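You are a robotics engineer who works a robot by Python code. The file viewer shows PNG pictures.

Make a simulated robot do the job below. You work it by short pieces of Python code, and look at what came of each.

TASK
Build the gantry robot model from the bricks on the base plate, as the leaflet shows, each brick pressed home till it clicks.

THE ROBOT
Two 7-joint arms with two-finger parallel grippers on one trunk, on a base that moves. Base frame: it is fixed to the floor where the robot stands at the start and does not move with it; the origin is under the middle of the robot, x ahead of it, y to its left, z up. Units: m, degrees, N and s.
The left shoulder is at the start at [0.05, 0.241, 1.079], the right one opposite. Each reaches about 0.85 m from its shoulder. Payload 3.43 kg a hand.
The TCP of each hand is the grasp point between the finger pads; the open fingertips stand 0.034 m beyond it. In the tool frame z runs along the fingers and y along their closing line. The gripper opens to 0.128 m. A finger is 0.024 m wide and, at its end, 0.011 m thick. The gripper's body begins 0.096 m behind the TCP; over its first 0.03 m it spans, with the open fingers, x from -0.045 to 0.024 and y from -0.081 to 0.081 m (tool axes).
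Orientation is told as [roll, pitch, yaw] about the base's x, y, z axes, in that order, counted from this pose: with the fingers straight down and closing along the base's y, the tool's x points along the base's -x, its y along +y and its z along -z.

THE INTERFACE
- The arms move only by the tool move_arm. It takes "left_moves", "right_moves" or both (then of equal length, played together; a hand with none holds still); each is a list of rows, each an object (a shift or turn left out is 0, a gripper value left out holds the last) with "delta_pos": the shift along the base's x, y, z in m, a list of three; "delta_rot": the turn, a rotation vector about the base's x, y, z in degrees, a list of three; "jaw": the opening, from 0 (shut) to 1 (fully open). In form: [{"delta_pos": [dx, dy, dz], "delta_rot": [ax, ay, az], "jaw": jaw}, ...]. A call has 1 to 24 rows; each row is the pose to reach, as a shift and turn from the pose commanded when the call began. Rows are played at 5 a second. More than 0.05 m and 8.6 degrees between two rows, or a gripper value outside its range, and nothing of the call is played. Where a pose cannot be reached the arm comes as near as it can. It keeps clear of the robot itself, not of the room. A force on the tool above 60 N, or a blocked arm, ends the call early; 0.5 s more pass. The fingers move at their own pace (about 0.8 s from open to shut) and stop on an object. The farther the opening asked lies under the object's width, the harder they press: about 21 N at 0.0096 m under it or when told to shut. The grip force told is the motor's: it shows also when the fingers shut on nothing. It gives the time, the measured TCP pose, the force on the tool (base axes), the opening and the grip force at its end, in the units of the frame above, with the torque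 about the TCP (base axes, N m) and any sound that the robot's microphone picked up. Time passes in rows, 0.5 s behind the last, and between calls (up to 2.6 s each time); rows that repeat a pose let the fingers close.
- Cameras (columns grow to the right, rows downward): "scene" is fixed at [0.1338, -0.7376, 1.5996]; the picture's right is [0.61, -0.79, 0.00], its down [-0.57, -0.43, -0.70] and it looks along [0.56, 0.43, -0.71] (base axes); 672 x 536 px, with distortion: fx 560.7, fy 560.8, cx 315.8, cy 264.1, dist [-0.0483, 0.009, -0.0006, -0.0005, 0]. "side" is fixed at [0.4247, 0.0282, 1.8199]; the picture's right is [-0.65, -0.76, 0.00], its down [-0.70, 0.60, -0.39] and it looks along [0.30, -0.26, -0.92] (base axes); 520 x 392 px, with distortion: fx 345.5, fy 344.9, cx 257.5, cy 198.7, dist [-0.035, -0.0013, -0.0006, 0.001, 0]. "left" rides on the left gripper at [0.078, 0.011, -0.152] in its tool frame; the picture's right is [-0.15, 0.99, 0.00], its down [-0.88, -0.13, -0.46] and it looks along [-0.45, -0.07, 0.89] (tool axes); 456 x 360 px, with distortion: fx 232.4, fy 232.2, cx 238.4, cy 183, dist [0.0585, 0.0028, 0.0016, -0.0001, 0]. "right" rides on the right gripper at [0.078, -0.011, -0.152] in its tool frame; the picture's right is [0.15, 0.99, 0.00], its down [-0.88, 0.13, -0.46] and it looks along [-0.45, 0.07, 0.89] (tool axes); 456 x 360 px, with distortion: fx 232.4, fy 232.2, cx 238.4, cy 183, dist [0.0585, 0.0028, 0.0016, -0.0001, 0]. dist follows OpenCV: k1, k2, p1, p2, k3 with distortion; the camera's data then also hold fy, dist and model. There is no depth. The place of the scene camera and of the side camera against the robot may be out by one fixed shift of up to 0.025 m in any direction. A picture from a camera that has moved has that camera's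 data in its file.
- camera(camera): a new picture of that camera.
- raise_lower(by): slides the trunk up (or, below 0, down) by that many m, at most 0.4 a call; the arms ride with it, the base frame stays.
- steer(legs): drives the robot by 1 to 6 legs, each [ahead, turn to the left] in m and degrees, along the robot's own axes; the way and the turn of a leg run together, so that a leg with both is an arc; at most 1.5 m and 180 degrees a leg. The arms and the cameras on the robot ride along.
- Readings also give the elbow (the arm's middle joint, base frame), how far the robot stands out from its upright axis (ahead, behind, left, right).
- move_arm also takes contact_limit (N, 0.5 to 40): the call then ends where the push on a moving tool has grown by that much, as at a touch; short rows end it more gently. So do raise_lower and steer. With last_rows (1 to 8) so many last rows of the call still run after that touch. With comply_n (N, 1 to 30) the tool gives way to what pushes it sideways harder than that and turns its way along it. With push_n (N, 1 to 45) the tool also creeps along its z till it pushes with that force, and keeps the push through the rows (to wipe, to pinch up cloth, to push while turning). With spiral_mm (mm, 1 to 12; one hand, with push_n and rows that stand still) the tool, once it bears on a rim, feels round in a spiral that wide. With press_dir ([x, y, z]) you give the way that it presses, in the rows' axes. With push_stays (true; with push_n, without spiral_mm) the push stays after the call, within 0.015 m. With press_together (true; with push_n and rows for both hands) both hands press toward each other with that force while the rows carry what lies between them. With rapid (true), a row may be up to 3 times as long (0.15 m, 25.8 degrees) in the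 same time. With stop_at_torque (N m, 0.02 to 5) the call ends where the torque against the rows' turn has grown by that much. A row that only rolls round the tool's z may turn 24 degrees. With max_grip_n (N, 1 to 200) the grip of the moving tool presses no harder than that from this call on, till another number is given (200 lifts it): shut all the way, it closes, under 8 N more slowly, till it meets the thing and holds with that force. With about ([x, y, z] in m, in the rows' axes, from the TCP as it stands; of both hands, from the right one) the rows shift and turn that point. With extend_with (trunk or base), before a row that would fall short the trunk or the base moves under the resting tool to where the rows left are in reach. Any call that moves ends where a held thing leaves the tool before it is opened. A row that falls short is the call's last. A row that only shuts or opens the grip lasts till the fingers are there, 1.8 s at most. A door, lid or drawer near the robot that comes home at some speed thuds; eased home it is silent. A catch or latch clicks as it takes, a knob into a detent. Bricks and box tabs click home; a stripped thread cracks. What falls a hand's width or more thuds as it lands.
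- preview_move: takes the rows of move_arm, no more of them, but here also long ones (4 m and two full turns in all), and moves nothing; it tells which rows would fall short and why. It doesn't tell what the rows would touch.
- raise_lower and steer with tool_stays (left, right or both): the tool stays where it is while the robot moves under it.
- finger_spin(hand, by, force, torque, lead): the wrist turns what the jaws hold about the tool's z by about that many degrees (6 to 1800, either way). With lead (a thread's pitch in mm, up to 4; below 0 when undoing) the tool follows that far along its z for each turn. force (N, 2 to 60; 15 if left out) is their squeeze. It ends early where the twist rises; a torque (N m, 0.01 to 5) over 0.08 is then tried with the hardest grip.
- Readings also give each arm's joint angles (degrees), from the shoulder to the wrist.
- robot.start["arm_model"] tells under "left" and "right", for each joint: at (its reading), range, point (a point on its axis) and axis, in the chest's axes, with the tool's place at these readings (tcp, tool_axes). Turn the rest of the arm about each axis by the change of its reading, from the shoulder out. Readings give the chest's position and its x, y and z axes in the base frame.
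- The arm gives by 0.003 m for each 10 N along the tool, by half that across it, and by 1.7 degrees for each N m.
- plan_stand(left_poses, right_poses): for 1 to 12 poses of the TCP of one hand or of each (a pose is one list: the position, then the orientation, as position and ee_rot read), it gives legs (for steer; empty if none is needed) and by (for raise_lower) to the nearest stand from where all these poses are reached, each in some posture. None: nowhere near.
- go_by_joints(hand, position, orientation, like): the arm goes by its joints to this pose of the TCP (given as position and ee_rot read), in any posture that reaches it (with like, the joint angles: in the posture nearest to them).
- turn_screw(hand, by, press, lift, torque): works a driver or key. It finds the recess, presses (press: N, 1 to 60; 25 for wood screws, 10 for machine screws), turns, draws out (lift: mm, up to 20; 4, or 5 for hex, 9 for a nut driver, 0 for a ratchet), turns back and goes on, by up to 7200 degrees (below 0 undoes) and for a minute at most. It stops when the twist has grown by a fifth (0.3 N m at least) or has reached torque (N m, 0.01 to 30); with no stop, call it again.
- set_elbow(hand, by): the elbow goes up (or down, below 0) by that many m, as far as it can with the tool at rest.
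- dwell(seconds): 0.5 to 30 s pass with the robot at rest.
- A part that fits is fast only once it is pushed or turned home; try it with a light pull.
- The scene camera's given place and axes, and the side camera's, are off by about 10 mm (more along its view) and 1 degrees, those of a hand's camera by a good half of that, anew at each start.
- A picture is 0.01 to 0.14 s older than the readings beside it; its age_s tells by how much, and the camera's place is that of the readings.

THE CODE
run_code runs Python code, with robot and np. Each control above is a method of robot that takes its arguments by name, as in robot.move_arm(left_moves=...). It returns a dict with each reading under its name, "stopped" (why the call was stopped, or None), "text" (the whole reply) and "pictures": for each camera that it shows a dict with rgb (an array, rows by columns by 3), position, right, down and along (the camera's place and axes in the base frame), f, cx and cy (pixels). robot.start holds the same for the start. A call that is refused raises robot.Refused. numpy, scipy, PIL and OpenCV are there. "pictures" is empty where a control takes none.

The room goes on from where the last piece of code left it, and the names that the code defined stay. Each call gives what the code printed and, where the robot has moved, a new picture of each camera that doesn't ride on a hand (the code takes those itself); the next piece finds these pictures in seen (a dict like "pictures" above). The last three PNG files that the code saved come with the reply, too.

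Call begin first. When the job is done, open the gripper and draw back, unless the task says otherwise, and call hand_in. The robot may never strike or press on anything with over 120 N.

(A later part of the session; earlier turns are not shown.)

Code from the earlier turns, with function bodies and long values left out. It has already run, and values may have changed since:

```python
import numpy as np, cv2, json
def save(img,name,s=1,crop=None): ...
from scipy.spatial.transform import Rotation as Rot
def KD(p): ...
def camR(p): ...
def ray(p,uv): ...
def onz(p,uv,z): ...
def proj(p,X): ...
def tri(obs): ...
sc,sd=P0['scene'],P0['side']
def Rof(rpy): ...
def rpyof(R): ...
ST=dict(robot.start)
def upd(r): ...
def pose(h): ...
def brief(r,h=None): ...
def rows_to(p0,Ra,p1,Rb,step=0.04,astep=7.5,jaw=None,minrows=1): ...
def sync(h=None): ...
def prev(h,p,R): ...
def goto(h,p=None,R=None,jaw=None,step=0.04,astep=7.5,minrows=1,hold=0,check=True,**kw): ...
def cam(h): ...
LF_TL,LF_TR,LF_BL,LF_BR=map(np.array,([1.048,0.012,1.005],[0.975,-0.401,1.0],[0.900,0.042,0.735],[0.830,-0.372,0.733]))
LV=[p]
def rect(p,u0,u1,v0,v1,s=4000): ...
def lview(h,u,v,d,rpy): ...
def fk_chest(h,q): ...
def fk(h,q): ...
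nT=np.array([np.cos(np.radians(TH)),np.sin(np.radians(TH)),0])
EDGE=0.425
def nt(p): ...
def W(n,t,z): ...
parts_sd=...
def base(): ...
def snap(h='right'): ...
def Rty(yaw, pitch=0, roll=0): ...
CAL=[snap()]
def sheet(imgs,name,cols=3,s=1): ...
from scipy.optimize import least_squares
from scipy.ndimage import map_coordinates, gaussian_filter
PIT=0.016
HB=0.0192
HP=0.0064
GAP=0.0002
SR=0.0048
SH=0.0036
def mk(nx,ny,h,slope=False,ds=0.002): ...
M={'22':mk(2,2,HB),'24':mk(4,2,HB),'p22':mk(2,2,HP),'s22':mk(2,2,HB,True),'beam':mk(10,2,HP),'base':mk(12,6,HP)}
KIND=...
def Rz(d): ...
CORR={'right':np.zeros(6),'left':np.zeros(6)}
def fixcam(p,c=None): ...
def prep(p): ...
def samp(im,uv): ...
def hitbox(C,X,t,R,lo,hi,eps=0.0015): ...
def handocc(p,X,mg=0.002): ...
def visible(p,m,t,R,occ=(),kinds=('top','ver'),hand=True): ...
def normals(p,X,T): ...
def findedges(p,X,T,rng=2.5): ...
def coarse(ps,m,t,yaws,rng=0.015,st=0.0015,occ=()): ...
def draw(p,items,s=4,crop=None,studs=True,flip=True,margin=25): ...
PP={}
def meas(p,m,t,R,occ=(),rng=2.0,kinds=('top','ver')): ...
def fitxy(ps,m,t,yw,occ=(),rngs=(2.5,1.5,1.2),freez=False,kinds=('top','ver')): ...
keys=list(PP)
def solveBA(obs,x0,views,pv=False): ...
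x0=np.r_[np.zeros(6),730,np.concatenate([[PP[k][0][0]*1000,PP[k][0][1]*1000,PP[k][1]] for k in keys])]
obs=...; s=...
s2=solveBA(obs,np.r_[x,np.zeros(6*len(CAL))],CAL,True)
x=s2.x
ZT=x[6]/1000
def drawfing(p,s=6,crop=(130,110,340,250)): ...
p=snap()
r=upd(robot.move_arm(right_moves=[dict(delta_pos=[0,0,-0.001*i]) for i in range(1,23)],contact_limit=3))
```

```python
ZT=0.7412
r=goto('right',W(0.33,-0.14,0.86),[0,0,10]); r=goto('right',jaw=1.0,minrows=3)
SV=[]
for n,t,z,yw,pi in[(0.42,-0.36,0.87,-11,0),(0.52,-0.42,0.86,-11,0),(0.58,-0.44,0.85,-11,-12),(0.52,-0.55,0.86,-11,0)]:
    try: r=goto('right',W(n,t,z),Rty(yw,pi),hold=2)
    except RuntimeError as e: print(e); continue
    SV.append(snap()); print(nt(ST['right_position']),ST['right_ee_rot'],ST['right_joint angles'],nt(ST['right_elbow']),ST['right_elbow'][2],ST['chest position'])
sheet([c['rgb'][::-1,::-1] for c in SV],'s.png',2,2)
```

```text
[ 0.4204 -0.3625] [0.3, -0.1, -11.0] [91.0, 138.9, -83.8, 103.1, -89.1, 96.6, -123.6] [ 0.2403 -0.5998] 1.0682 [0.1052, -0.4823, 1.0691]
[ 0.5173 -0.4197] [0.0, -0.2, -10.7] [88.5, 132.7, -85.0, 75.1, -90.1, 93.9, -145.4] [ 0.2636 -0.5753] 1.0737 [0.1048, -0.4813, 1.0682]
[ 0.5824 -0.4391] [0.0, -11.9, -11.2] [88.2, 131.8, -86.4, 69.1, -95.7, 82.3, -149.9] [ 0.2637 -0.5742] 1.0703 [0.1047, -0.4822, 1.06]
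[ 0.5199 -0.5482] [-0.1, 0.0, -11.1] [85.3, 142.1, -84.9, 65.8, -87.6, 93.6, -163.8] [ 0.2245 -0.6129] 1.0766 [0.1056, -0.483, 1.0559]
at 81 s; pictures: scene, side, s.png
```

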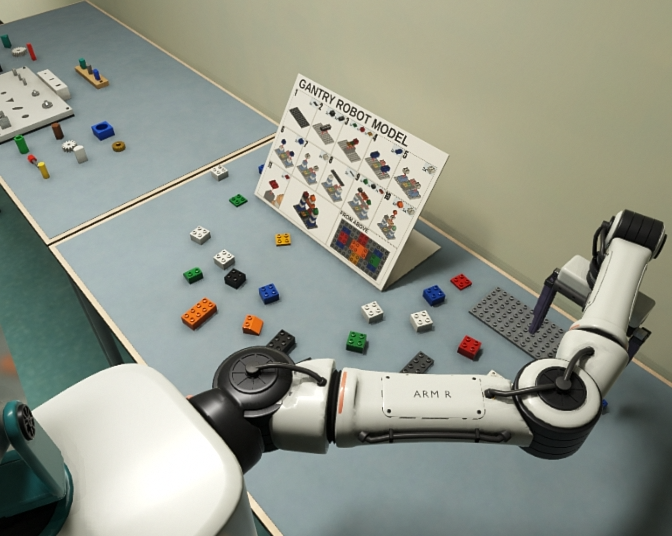

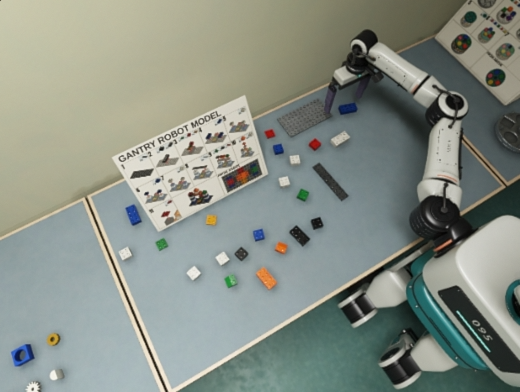

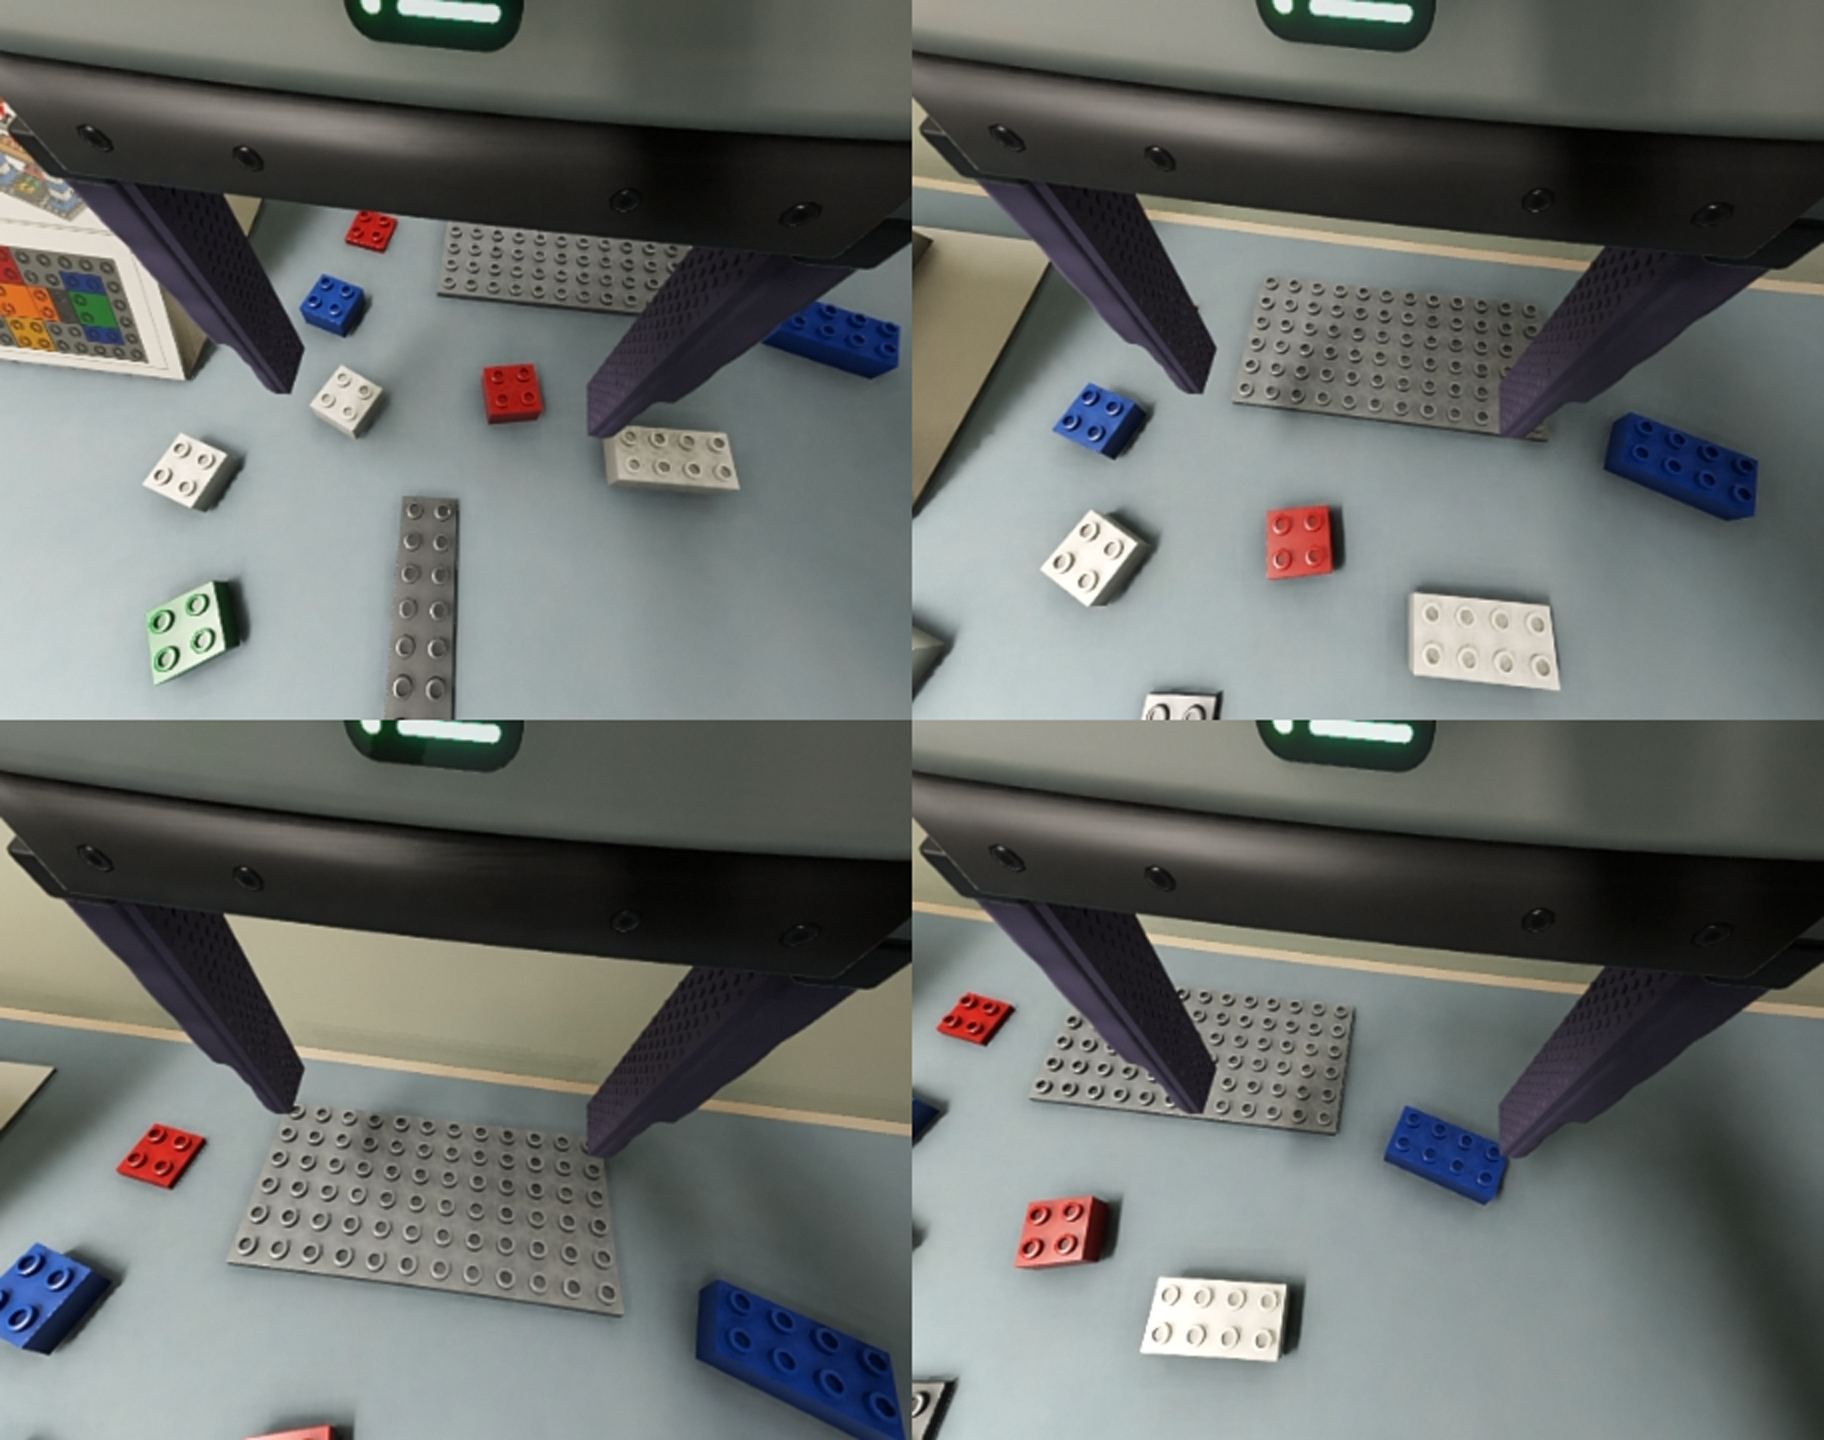

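```python
def guess(k):
    X=onz(sd,parts_sd[k],0.75)[0]; 
    return np.r_[X[:2]+np.array([-0.006,0.004]),ZT]
def locate(k,views,t=None,yaws=None,rng=0.018,st=0.0015,occ=()):
    m=M[KIND[k]]; t=guess(k) if t is None else t
    if yaws is None: yaws=np.arange(0,360 if m['slope'] else(90 if m['nx']==m['ny'] else 180),5)
    vs=[fixcam(v) for v in views]
    b=coarse(vs,m,t,yaws,rng=rng,st=st,occ=occ); f=fitxy(vs,m,b[1],b[2],occ=occ)
    PP[k]=(f[0],f[1]); print(k,f[0],nt(f[0]),round(f[1],2),f[2:],round(b[0],1)); return f
locate('base',SV[1:],yaws=np.arange(74,84,1.))
for k in['redP','blueB','whiteE','whiteD','red22','white24','blue24R','green22']: locate(k,SV)
locate('beam',SV[:1]+CAL[3:4],yaws=np.arange(160,180,2.))
locate('greenS',CAL[2:6]); locate('black24',[CAL[2],CAL[9]]); locate('blackB',CAL[2:4]); locate('greenP',[CAL[7],CAL[4]]);
v=fixcam(SV[2])
for uv in[(10,1008),(450,1062),(900,1122)]: print('edge',nt(onz(v,(455-uv[0]/2,359-(uv[1]-720)/2),ZT)[0]))
sheet([draw(fixcam(c),[(M[KIND[k]],t,Rz(y)) for k,(t,y) in PP.items()],s=3,crop=(30,0,430,270)) for c in SV[0:3:2]],'s.png',1)
```

```text
base [ 0.9005 -0.6274  0.7412] [ 0.581  -0.4388] 80.23 (0.29406392030055994, 393, 668) 6.2
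redP [ 0.9299 -0.4764  0.7412] [ 0.5802 -0.285 ] 69.52 (0.30787398082956574, 80, 138) 8.5
blueB [ 0.8589 -0.4524  0.7412] [ 0.5059 -0.2753] 63.08 (0.3926729319242644, 136, 209) 7.4
whiteE [ 0.7868 -0.466   0.7412] [ 0.4379 -0.3028] 55.84 (0.2229302326237943, 99, 150) 6.2
whiteD [ 0.7477 -0.3782  0.7412] [ 0.3823 -0.2244] 63.98 (0.1502791361882475, 74, 87) 7.1
red22 [ 0.787  -0.5657  0.7412] [ 0.4576 -0.4005] 2.22 (0.24840674843069746, 126, 180) 7.5
white24 [ 0.7416 -0.6535  0.7412] [ 0.4302 -0.4955] 83.39 (0.4783192923081679, 173, 275) 6.9
blue24R [ 0.8199 -0.7771  0.7412] [ 0.5313 -0.6013] 62.92 (0.2009801455826474, 186, 353) 5.5
green22 [ 0.6699 -0.3951  0.7412] [ 0.3094 -0.2562] 21.64 (0.15432445373402406, 60, 63) 7.2
beam [ 0.6479 -0.5082  0.7412] [ 0.3099 -0.3714] 174.24 (0.11050175054035748, 68, 110) 6.9
greenS [ 0.6052 -0.0222  0.7412] [0.1728 0.0968] 74.0 (0.2946758551851477, 171, 280) 7.0
black24 [ 0.5721 -0.2875  0.7412] [ 0.1924 -0.1698] 1.36 (0.2207038312448371, 147, 205) 7.6
blackB [ 0.5657 -0.3588  0.7412] [ 0.2   -0.241] 65.81 (0.1755086747650518, 77, 164) 6.1
greenP [0.8378 0.0649 0.7412] [0.3839 0.2278] 81.89 (0.10996931294020729, 44, 61) 8.9
edge [ 0.6764 -0.1275]
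edge [ 0.6811 -0.4373]
edge [ 0.6794 -0.7194]
Traceback (most recent call last):
  File "code23", line 17, in <module>
    sheet([draw(fixcam(c),[(M[KIND[k]],t,Rz(y)) for k,(t,y) in PP.items()],s=3,crop=(30,0,430,270)) for c in SV[0:3:2]],'s.png',1)
           ~~~~^^^^^^^^^^^^^^^^^^^^^^^^^^^^^^^^^^^^^^^^^^^^^^^^^^^^^^^^^^^^^^^^^^^^^^^^^^^^^^^^^^^^
  File "code19", line 109, in draw
    for u in proj(p,np.c_[m['studs'],np.full(len(m['studs']),m['h']+SH)]@R.T+t): cv2.circle(im,tuple(np.round((u+0.5)*s-0.5).astype(int).tolist()),1,(0,255,255),-1)
                                                                                 ~~~~~~~~~~^^^^^^^^^^^^^^^^^^^^^^^^^^^^^^^^^^^^^^^^^^^^^^^^^^^^^^^^^^^^^^^^^^^^^^^^^
cv2.error: OpenCV(4.12.0) :-1: error: (-5:Bad argument) in function 'circle'
> Overload resolution failed:
>  - Can't parse 'center'. Sequence item with index 0 has a wrong type
>  - Can't parse 'center'. Sequence item with index 0 has a wrong type
at 81 s; pictures: none, as the robot has not moved
```

```python
def draw(p,items,s=4,crop=None,studs=True,flip=True,margin=25,gamma=1.0):
    im=cv2.resize(p['rgb'],None,fx=s,fy=s,interpolation=cv2.INTER_CUBIC); al=[]
    if gamma!=1: im=((im/255.)**gamma*255).astype(np.uint8)
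    def dot(u,r,c):
        if abs(u).max()<1000: cv2.circle(im,tuple(np.round((u+0.5)*s-0.5).astype(int).tolist()),r,c,-1)
    for m,t,R in items:
        ok=visible(p,m,t,R,(),('top','ver','bot'),hand=False); U=proj(p,m['X']@R.T+t); al.append(U)
        for u in U[ok]: dot(u,1 if s>3 else 0,(255,0,255))
        if studs and ok.any():
            for u in proj(p,np.c_[m['studs'],np.full(len(m['studs']),m['h']+SH)]@R.T+t): dot(u,1,(0,255,255))
    if isinstance(crop,str):
        al=np.vstack(al); crop=(*np.maximum(al.min(0)-margin,0).astype(int),*(al.max(0)+margin).astype(int))
    if crop is not None: im=im[crop[1]*s:crop[3]*s,crop[0]*s:crop[2]*s]
    return im[::-1,::-1].copy() if flip and 'h' in p else im
for v in SV:
    for k in('base','red22','blueB'):
        f=fitxy([fixcam(v)],M[KIND[k]],*PP[k]); g=fitxy([fixcam(v)],M[KIND[k]],*PP[k],freez=True)
        if f: print(k,nt(f[0]),round(f[1],2),f[2:],'| z free',nt(g[0]),g[0][2],round(g[1],2),g[2:])
v=fixcam(SV[2]); g=fitxy([v],M['base'],*PP['base'],freez=True)
save(draw(v,[(M['base'],g[0],Rz(g[1]))],s=7,crop='auto',margin=8),'s.png')
```

```text
base [ 0.583  -0.4394] 80.2 (0.06671114104446442, 70, 89) | z free [ 0.5824 -0.4395] 0.742099744388192 80.2 (0.06352084082814083, 70, 89)
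red22 [ 0.4591 -0.403 ] 1.66 (0.1795558576502691, 63, 63) | z free [ 0.4599 -0.4032] 0.7394455774844925 1.98 (0.15290309767747745, 63, 63)
blueB [ 0.5073 -0.2752] 63.27 (0.10360274996947155, 83, 87) | z free [ 0.5069 -0.2754] 0.7417386365332536 63.27 (0.09117183075749304, 83, 87)
base [ 0.5828 -0.4402] 80.2 (0.09391136743261047, 156, 231) | z free [ 0.5831 -0.44  ] 0.7404225856033279 80.21 (0.09371431775075025, 160, 231)
red22 [ 0.4584 -0.4004] 1.76 (0.15109545688480203, 39, 39) | z free [ 0.4575 -0.4014] 0.7470530505036909 2.21 (0.06417566201929273, 39, 39)
blueB [ 0.5052 -0.2761] 62.97 (0.25291414088270364, 34, 63) | z free [ 0.5038 -0.2793] 0.7462150087460998 62.47 (0.17422685193379883, 33, 63)
base [ 0.581  -0.4387] 80.22 (0.08316391136210952, 160, 266) | z free [ 0.5812 -0.4387] 0.7406834046499365 80.21 (0.08017948951822448, 162, 267)
red22 [ 0.4573 -0.4005] 2.46 (0.0915361944272638, 12, 14) | z free [ 0.4573 -0.4005] 0.7411844640792649 2.49 (0.061806254019467065, 12, 14)
blueB [ 0.5057 -0.2755] 64.05 (0.14031345339948853, 49, 52) | z free [ 0.5061 -0.2739] 0.7389064580217134 63.63 (0.07152185949023596, 49, 52)
base [ 0.5813 -0.4391] 80.18 (0.17185979308463187, 129, 169) | z free [ 0.5824 -0.4364] 0.7377947217473053 80.21 (0.1038970235641431, 133, 169)
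red22 [ 0.4574 -0.4006] 2.61 (0.08168169916755841, 62, 63) | z free [ 0.4575 -0.4004] 0.740811341380648 2.67 (0.0992715783032667, 62, 63)
blueB [ 0.5051 -0.2751] 62.86 (0.02460074453433188, 8, 9) | z free [ 0.5052 -0.2751] 0.7412054364486412 62.86 (0.01921412002386979, 8, 9)
at 81 s; pictures: s.png
```

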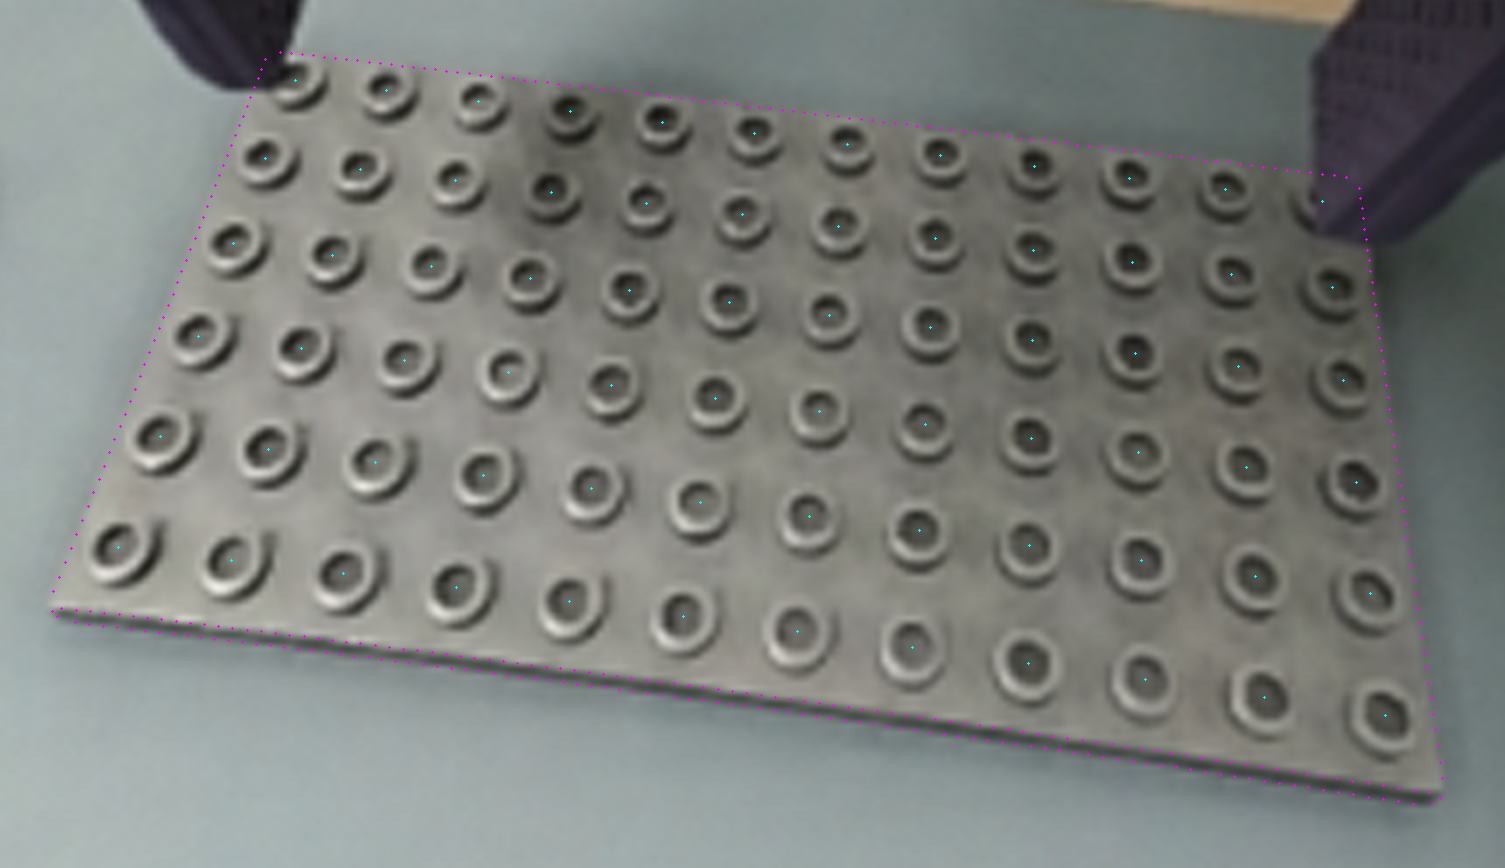

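```python
r=goto('right',W(0.45,-0.42,0.88),[0,0,-40])
r=upd(robot.steer(legs=[[-0.035,0],[0,-2.5]])); print(base(),r['stopped'])
tb,yb=PP['base']
r=goto('right',W(0.52,-0.44,0.86),[0,0,-99.8])
r=goto('right',np.r_[tb[:2],0.83],[0,0,-99.8],hold=2); brief(r,'right')
v=snap(); f=fitxy([fixcam(v)],M['base'],*PP['base'],rngs=(4,2.5,1.5,1.2)); print(f,nt(f[0]))
save(draw(fixcam(v),[(M['base'],f[0],Rz(f[1]))],s=3),'s.png')
```

```text
(np.float64(-0.22459444870773726), np.float64(-0.48442199063548325), 89.89999999999999) None
t=86.1 stop=None 
 right: p=[0.8995, -0.6285, 0.8328] rpy=[0.0, -0.3, -99.4] F=[-0.3, -0.6, -0.5] T=[0.02, 0.0, -0.02] op=0.1275 g=0.1 q=[82.4, 115.9, -89.2, 52.3, -83.9, 87.4, -65.6] el=[0.604, -0.6863, 1.0793]
(array([ 0.9033, -0.6272,  0.7412]), np.float64(80.2073931815751), 0.0901934238817009, 176, 284) [ 0.5837 -0.4381]
at 86 s; pictures: scene, side, s.png
```

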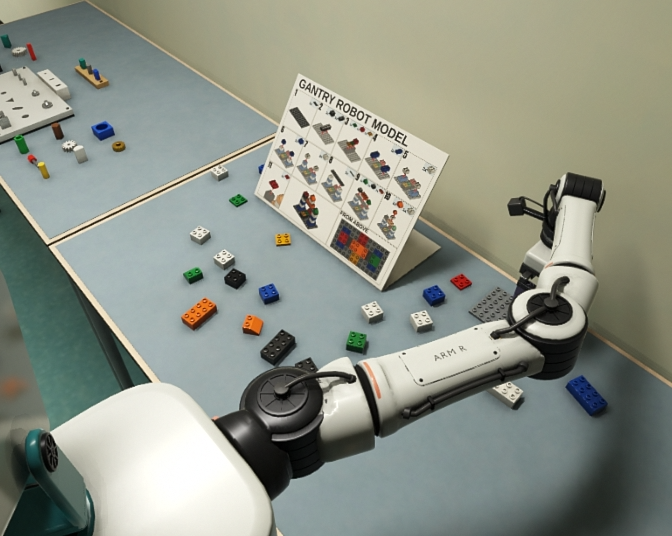

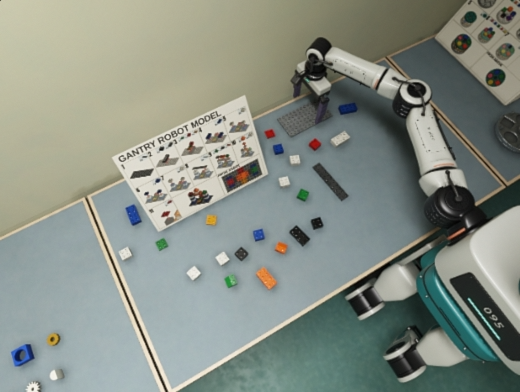

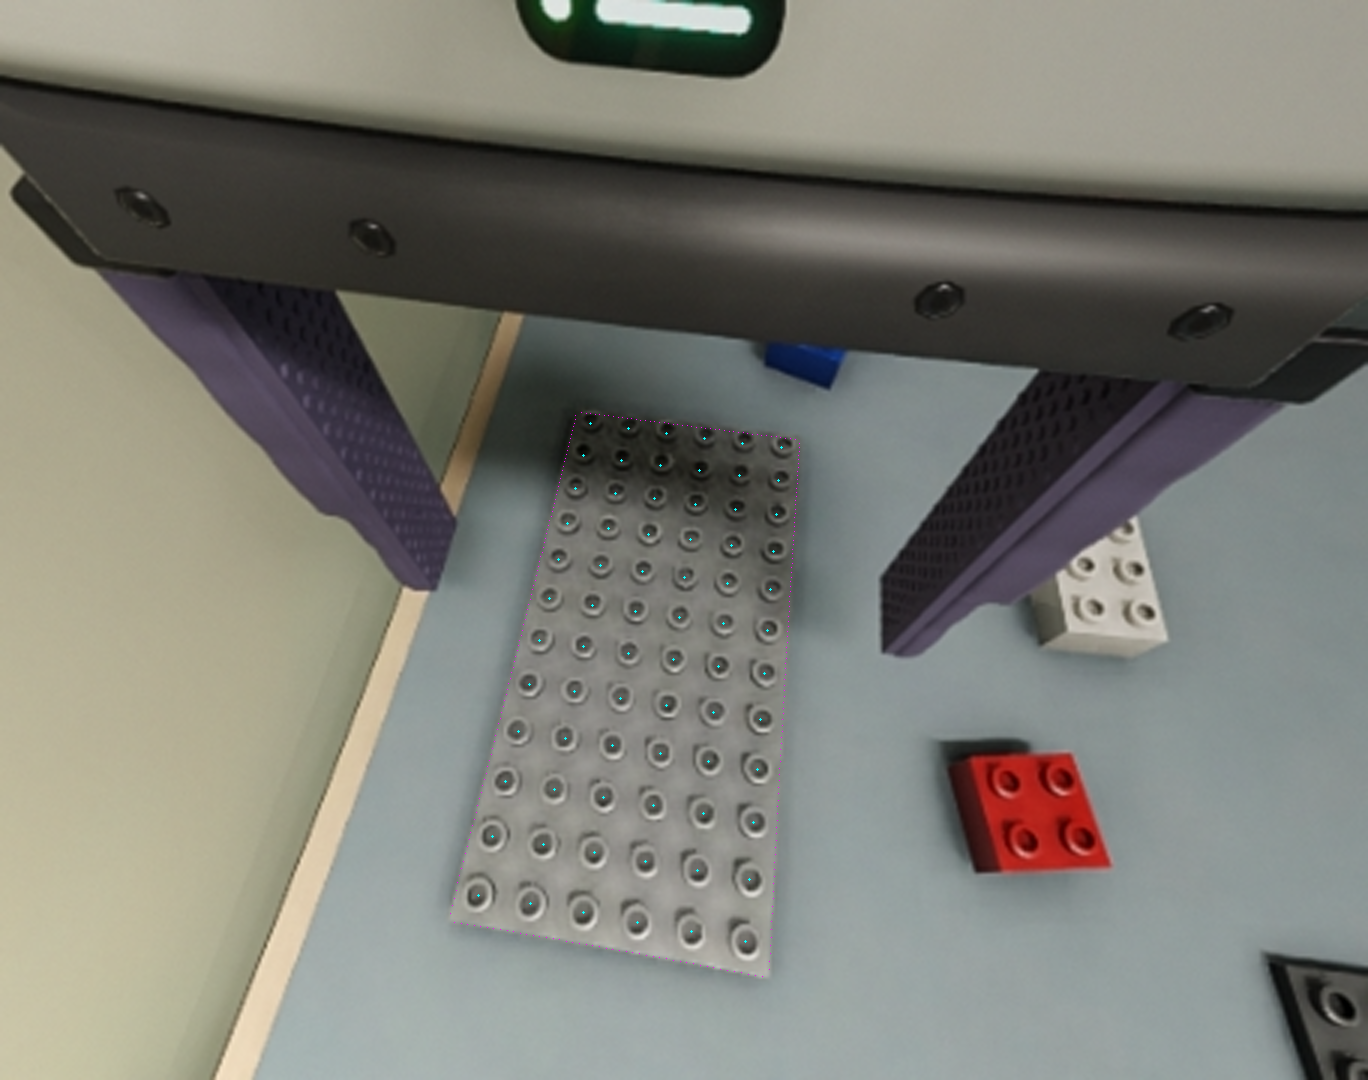

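```python
PP['base']=(f[0],f[1]); BASE0=PP['base']
def mv(dp,h='right',n=None,jaw=None,hold=1,rot=None,**kw):
    dp=np.array(dp,float); n=n or max(1,int(np.ceil(np.linalg.norm(dp)/0.02)))
    rows=[dict(delta_pos=(dp*i/n).tolist()) for i in range(1,n+1)]
    for i,rw in enumerate(rows):
        if jaw is not None: rw['jaw']=float(jaw)
        if rot is not None: rw['delta_rot']=(np.array(rot,float)*(i+1)/n).tolist()
    r=upd(robot.move_arm(**{h+'_moves':rows+[rows[-1]]*hold},**kw)); return r
def jawto(w,h='right',hold=2,**kw): return mv([0,0,0],h,1,min(1,max(0,w/0.128)),hold,**kw)
def show(r,h='right',tag=''):
    ex=[l for l in r['text'].split('\n') if not l.startswith(('clock','left_','right_','trunk','robot x','stands','chest','right joints','left joints'))]
    print(tag,'p',r[h+'_position'],'rpy',r[h+'_ee_rot'],'F',r[h+'_ft_force'],'T',r[h+'_wrist_torque'],'op',r[h+'_opening'],'g',r[h+'_grasp_force'],' | '.join(ex))
r=goto('right',np.r_[f[0][:2],0.795],[0,0,f[1]-180],jaw=0.875,hold=2,contact_limit=6); show(r)
r=goto('right',np.r_[f[0][:2],0.783],[0,0,f[1]-180],hold=1,contact_limit=4); show(r)
r=mv([0,0,-0.014],n=14,hold=0,contact_limit=3); show(r,tag='touch')
r=mv([0,0,0.0012],hold=2); show(r)
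r=jawto(0.0,max_grip_n=12); show(r,tag='grip')
r=mv([0,0,0.004],n=4,hold=2,contact_limit=4); show(r,tag='lift')
v=snap(); save(v['rgb'][::-1,::-1].copy(),'s.png',2)
```

```text
p [0.905, -0.6263, 0.7912] rpy [0.1, -0.3, -100.0] F [-0.4, 0.0, -0.5] T [0.0, 0.02, -0.01] op 0.1116 g 0.0 
 p [0.904, -0.6279, 0.7837] rpy [0.1, 0.2, -99.9] F [-0.9, -2.0, 0.6] T [-0.01, 0.03, 0.04] op 0.1116 g 0.0 
touch p [0.9021, -0.6277, 0.7765] rpy [0.0, 0.2, -99.9] F [-0.7, -0.7, 0.3] T [-0.04, -0.02, 0.02] op 0.1116 g 0.1 stopped in row 11 (right hand): the force on the tool changed by as much as was asked; the commanded pose now lies on the row's line, as far along as the tool got
 p [0.9024, -0.6258, 0.7763] rpy [0.1, 0.2, -100.0] F [0.4, -0.9, -0.4] T [0.02, 0.0, 0.01] op 0.1116 g 0.1 
grip p [0.9025, -0.6257, 0.7763] rpy [0.0, 0.2, -99.9] F [-0.2, -0.7, 0.0] T [-0.04, 0.02, -0.03] op 0.0951 g 12.3 
lift p [0.9029, -0.6275, 0.7806] rpy [0.0, 0.2, -99.9] F [-0.4, 0.1, -1.2] T [0.0, 0.0, 0.04] op 0.095 g 12.2
at 96 s; pictures: scene, side, s.png
```

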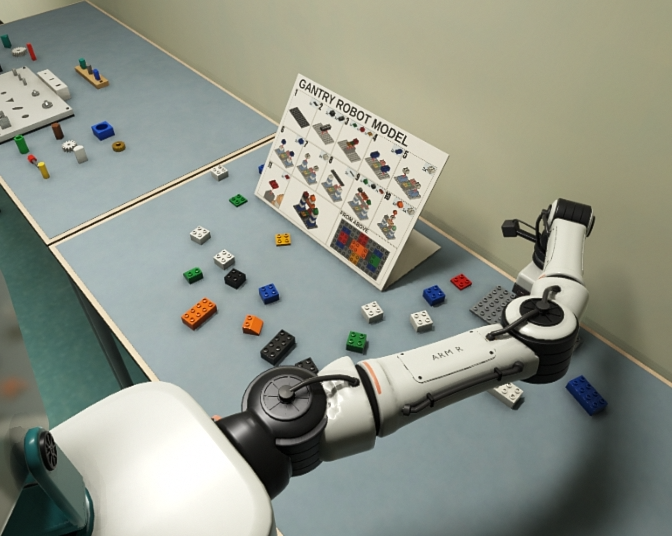

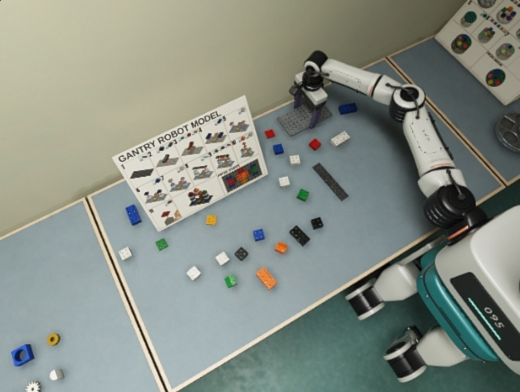

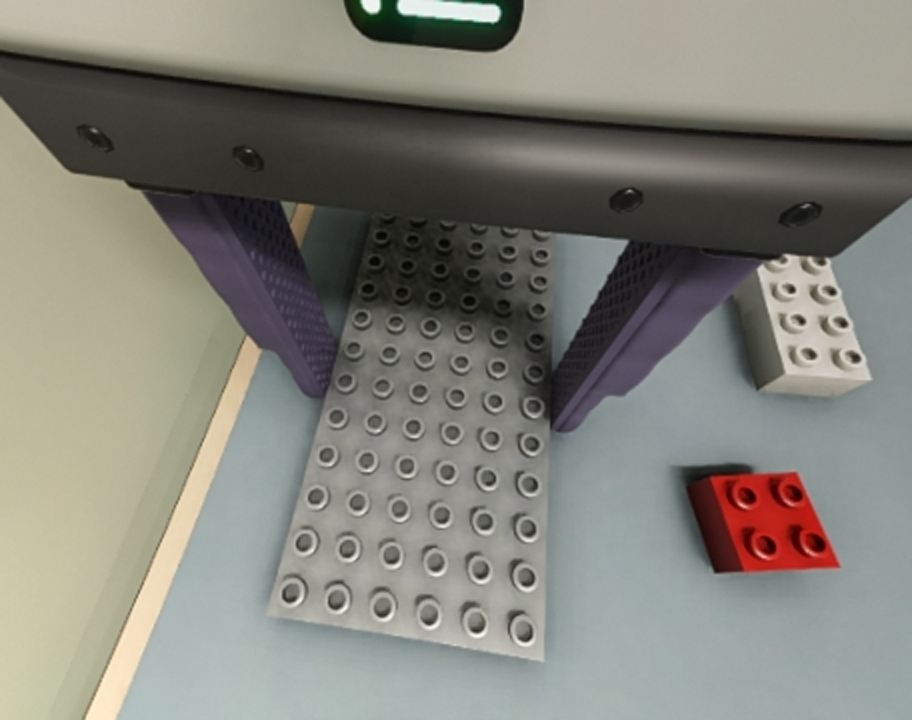

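```python
r=mv(-nT*0.038,n=4,hold=1,contact_limit=5); show(r)
r=mv([0,0,-0.008],n=8,hold=0,contact_limit=2.5); show(r,tag='down')
r=jawto(0.104,max_grip_n=200); show(r)
r=mv([0,0,0.05],n=4,hold=2); show(r)
v=snap(); t0=BASE0[0]-nT*0.038; f=fitxy([fixcam(v)],M['base'],t0,BASE0[1],rngs=(4,2.5,1.5,1.2)); print(f,nt(f[0])); PP['base']=(f[0],f[1])
save(draw(fixcam(v),[(M['base'],f[0],Rz(f[1]))],s=2),'s.png')
```

```text
p [0.8652, -0.6208, 0.7817] rpy [0.1, 0.2, -100.0] F [0.3, -0.9, -0.7] T [-0.01, 0.0, 0.02] op 0.095 g 12.5 
down p [0.8644, -0.6208, 0.7762] rpy [0.0, 0.2, -100.0] F [-0.4, 0.5, 0.3] T [-0.04, 0.05, 0.01] op 0.095 g 12.0 stopped in row 7 (right hand): the force on the tool changed by as much as was asked; the commanded pose now lies on the row's line, as far along as the tool got
 p [0.8645, -0.6203, 0.7762] rpy [0.0, 0.2, -100.0] F [0.5, 0.4, 0.6] T [0.02, 0.0, 0.01] op 0.1036 g 0.1 
 p [0.8651, -0.6201, 0.8266] rpy [0.0, 0.2, -100.0] F [0.5, 0.2, -0.4] T [0.03, -0.02, 0.0] op 0.1036 g 0.0 
(array([ 0.8669, -0.6212,  0.7412]), np.float64(80.06132919465874), 0.08435388123076817, 175, 284) [ 0.5468 -0.4393]
at 102 s; pictures: scene, side, s.png
```

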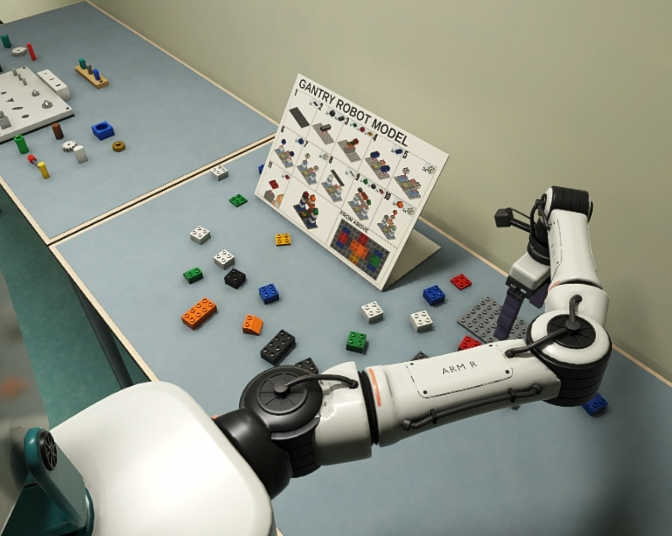

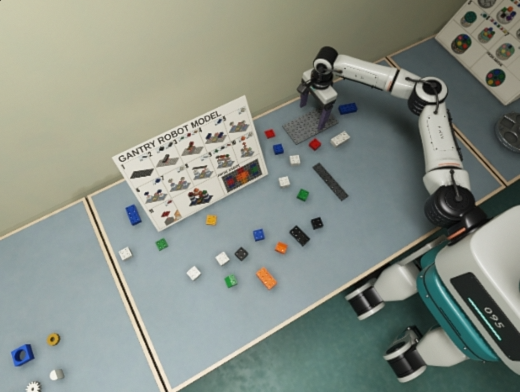

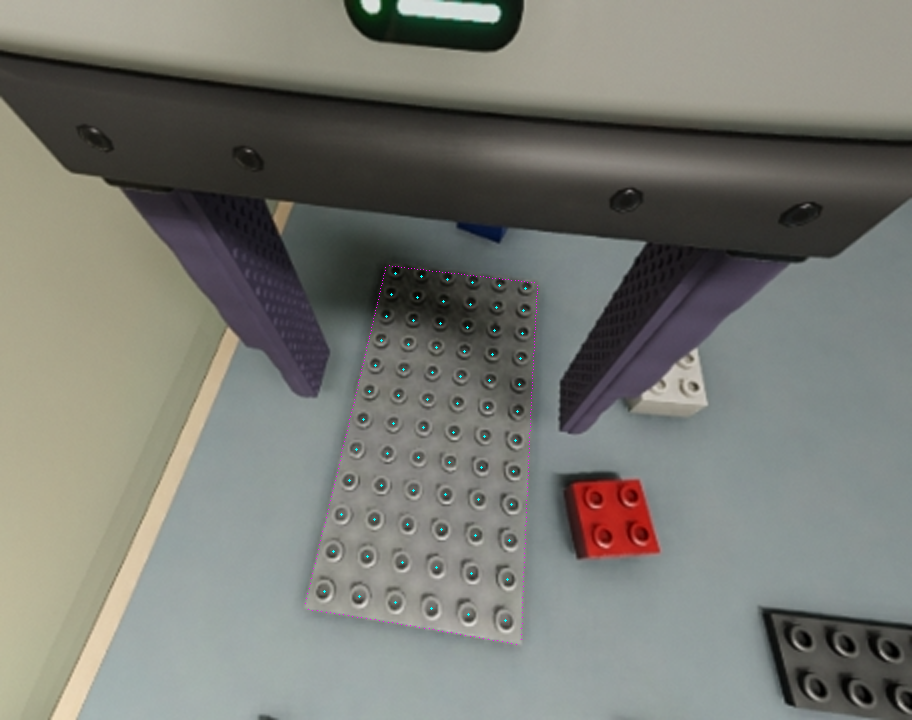

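```python
PP['base']=(PP['base'][0],PP['base'][1]-180)
def unflip(u,v,s): return (455-((u+0.5)/s-0.5),359-((v+0.5)/s-0.5))
print('BR',nt(onz(fixcam(SV[0]),unflip(187,379,2),ZT)[0]))
print('BL',nt(onz(fixcam(CAL[7]),unflip(722/3+56,(735-660)/3+120,1),ZT)[0]))
for q in LV[-2:]: q['h']='right'
sheet([LV[-2]['rgb'][::-1,::-1],LV[-1]['rgb'][::-1,::-1]],'s.png',2,2)
for q in (LV[-2],LV[-1]):
    print([np.round(np.array([455,359])-proj(fixcam(q),X)[0],1)*2 for X in(LF_TL,LF_TR,LF_BL,LF_BR)])
```

```text
BR [ 0.4418 -0.1914]
BL [0.4367 0.2319]
[array([-34. , 207.4]), array([656.2, 312.6]), array([-340.6,  808. ]), array([ 598.4, 1101.6])]
[array([39.2, 42.4]), array([729.6, 113.8]), array([-119.2,  539.8]), array([656.4, 719.6])]
at 102 s; pictures: s.png
```

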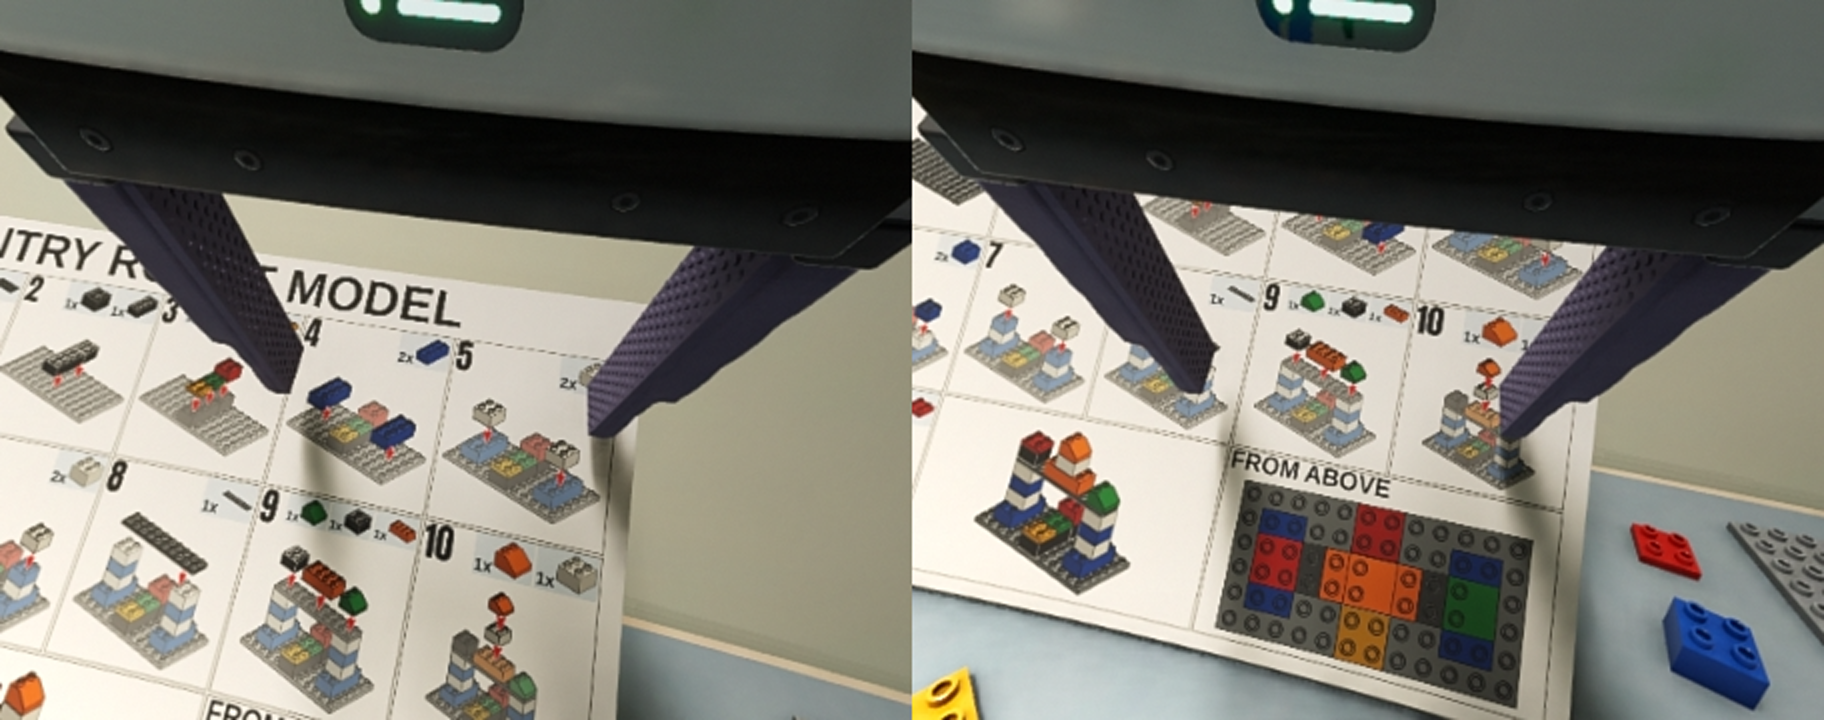

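```python
LO=W(0.4418,-0.193,ZT); LU=W(0.4367,0.232,ZT)-LO; LW=np.linalg.norm(LU); LU/=LW
LN=np.cross(LU,[0,0,1.]); LVv=LN*np.sin(np.radians(30))+np.array([0,0,np.cos(np.radians(30))]); LH=0.305
def dleaf(X):
    d=X-LO; a=np.clip(d@LU,0,LW); b=np.clip(d@LVv,0,LH)
    return np.linalg.norm(d-a[:,None]*LU-b[:,None]*LVv,axis=1)
def boxpts(x,y,z,st=0.012):
    g=[np.linspace(a,b,max(2,int((b-a)/st)+1)) for a,b in(x,y,z)]
    return np.stack(np.meshgrid(*g),-1).reshape(-1,3)
BODY=np.vstack([boxpts((-.045,.024),(-.081,.081),(-.14,-.096)),boxpts((-.045,.045),(-.045,.045),(-.29,-.14),0.015),boxpts((.03,.115),(-.04,.02),(-.195,-.135))])
def fingpts(op,st=0.004):
    o=op/2; L=[]
    for s in(-1,1):
        L+=[boxpts((-.012,.012),sorted((s*o,s*(o+.011))),(.012,.034),st),boxpts((-.012,.012),sorted((s*o,s*(o+.02))),(-.096,.012),st*2)]
    return np.vstack(L)
def dpart(X,k):
    m=M[KIND[k]]; t,y=PP[k]; L=(X-t)@Rz(y)
    d=np.maximum(np.c_[abs(L[:,:2])-m['half'],np.maximum(-L[:,2],L[:,2]-m['h']-SH)],0); return np.linalg.norm(d,axis=1)
def clear(p,R,op,skip=()):
    X=np.vstack([BODY,fingpts(op)])@R.T+p
    ds={k:dpart(X,k).min() for k in PP if k not in skip}; k=min(ds,key=ds.get)
    wall=0.68-((X@nT).max()-EDGE)
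    return dict(leaf=round(dleaf(X).min(),4),part=(k,round(ds[k],4)),wall=round(wall,4))
def pathclear(p1,R1,op=None,h='right',skip=()):
    p0,Ra=pose(h); op=ST[h+'_opening'] if op is None else op; rv=Rot.from_matrix(R1@Ra.T).as_rotvec(); Pn=np.vstack([BODY,fingpts(op,0.008)]); dl=9;dp=(9,None)
    for s in np.linspace(0,1,13)[1:]:
        X=Pn@(Rot.from_rotvec(rv*s).as_matrix()@Ra).T+p0+(np.array(p1)-p0)*s; dl=min(dl,dleaf(X).min(),0.685-((X@nT).max()-EDGE))
        for k in PP:
            if k not in skip and X[:,2].min()<PP[k][0][2]+0.05: dp=min(dp,(dpart(X,k).min(),k))
    return dl,dp
def go(p,R,minleaf=0.02,minpart=0.008,skip=(),**kw):
    if np.shape(R)==(): R=Rty(R)
    dl,dp=pathclear(p,R,max(ST['right_opening'],0.128*(kw.get('jaw') or 0)),skip=skip)
    if dl<minleaf or dp[0]<minpart: raise RuntimeError(f'path too near: leaflet/wall {dl:.3f}, part {dp}')
    kw.setdefault('hold',2)
    return goto('right',p,R,**kw)
def others(k): return [(M[KIND[j]],PP[j][0],Rz(PP[j][1])) for j in PP if j!=k and np.linalg.norm(PP[j][0]-PP[k][0])<0.13]
def look(k,wide=True,name=None):
    v=fixcam(snap()); m=M[KIND[k]]; t,y=PP[k]; occ=others(k)
    if wide:
        b=coarse([v],m,t,[y-3,y,y+3],rng=0.005,st=0.001,occ=occ); t,y=b[1],b[2]
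    f=fitxy([v],m,t,y,occ=occ); PP[k]=(f[0],f[1])
    print(' look',k,np.round(nt(f[0]),4),round(f[1],2),'res %.2f inl %d/%d'%f[2:])
    if name: save(draw(v,[(m,f[0],Rz(f[1]))],s=6,crop='auto',margin=45,gamma=0.7),name)
    return f,v
def near(a,ref,per): return a+per*np.round((ref-a)/per)
for k in('whiteA','blue24L'): PP[k]=(guess(k)+np.array([-0.008,0,0]),0.)
k='blackB'; t,y=PP[k]; yw=near(y,-30,90); print(yw,clear(np.r_[t[:2],0.782],Rty(yw),0.048,skip=[k]))
go(W(0.40,-0.42,0.87),-60); r=go(np.r_[t[:2],0.84],yw,jaw=0.5); brief(r,'right')
look(k,name='s.png');
```

```text
-24.188334869717977 {'leaf': np.float64(0.2223), 'part': ('black24', np.float64(0.0121)), 'wall': np.float64(0.4181)}
t=105.7 stop=None 
 right: p=[0.5642, -0.3594, 0.8404] rpy=[0.1, -0.3, -24.1] F=[0.3, -0.7, 0.3] T=[-0.02, -0.01, 0.0] op=0.0644 g=0.0 q=[76.9, 109.4, -76.6, 135.7, -86.5, 87.7, -50.3] el=[0.6246, -0.6534, 1.0879]
 look blackB [ 0.2028 -0.2393] 65.54 res 0.09 inl 74/78
at 106 s; pictures: scene, side, s.png
```

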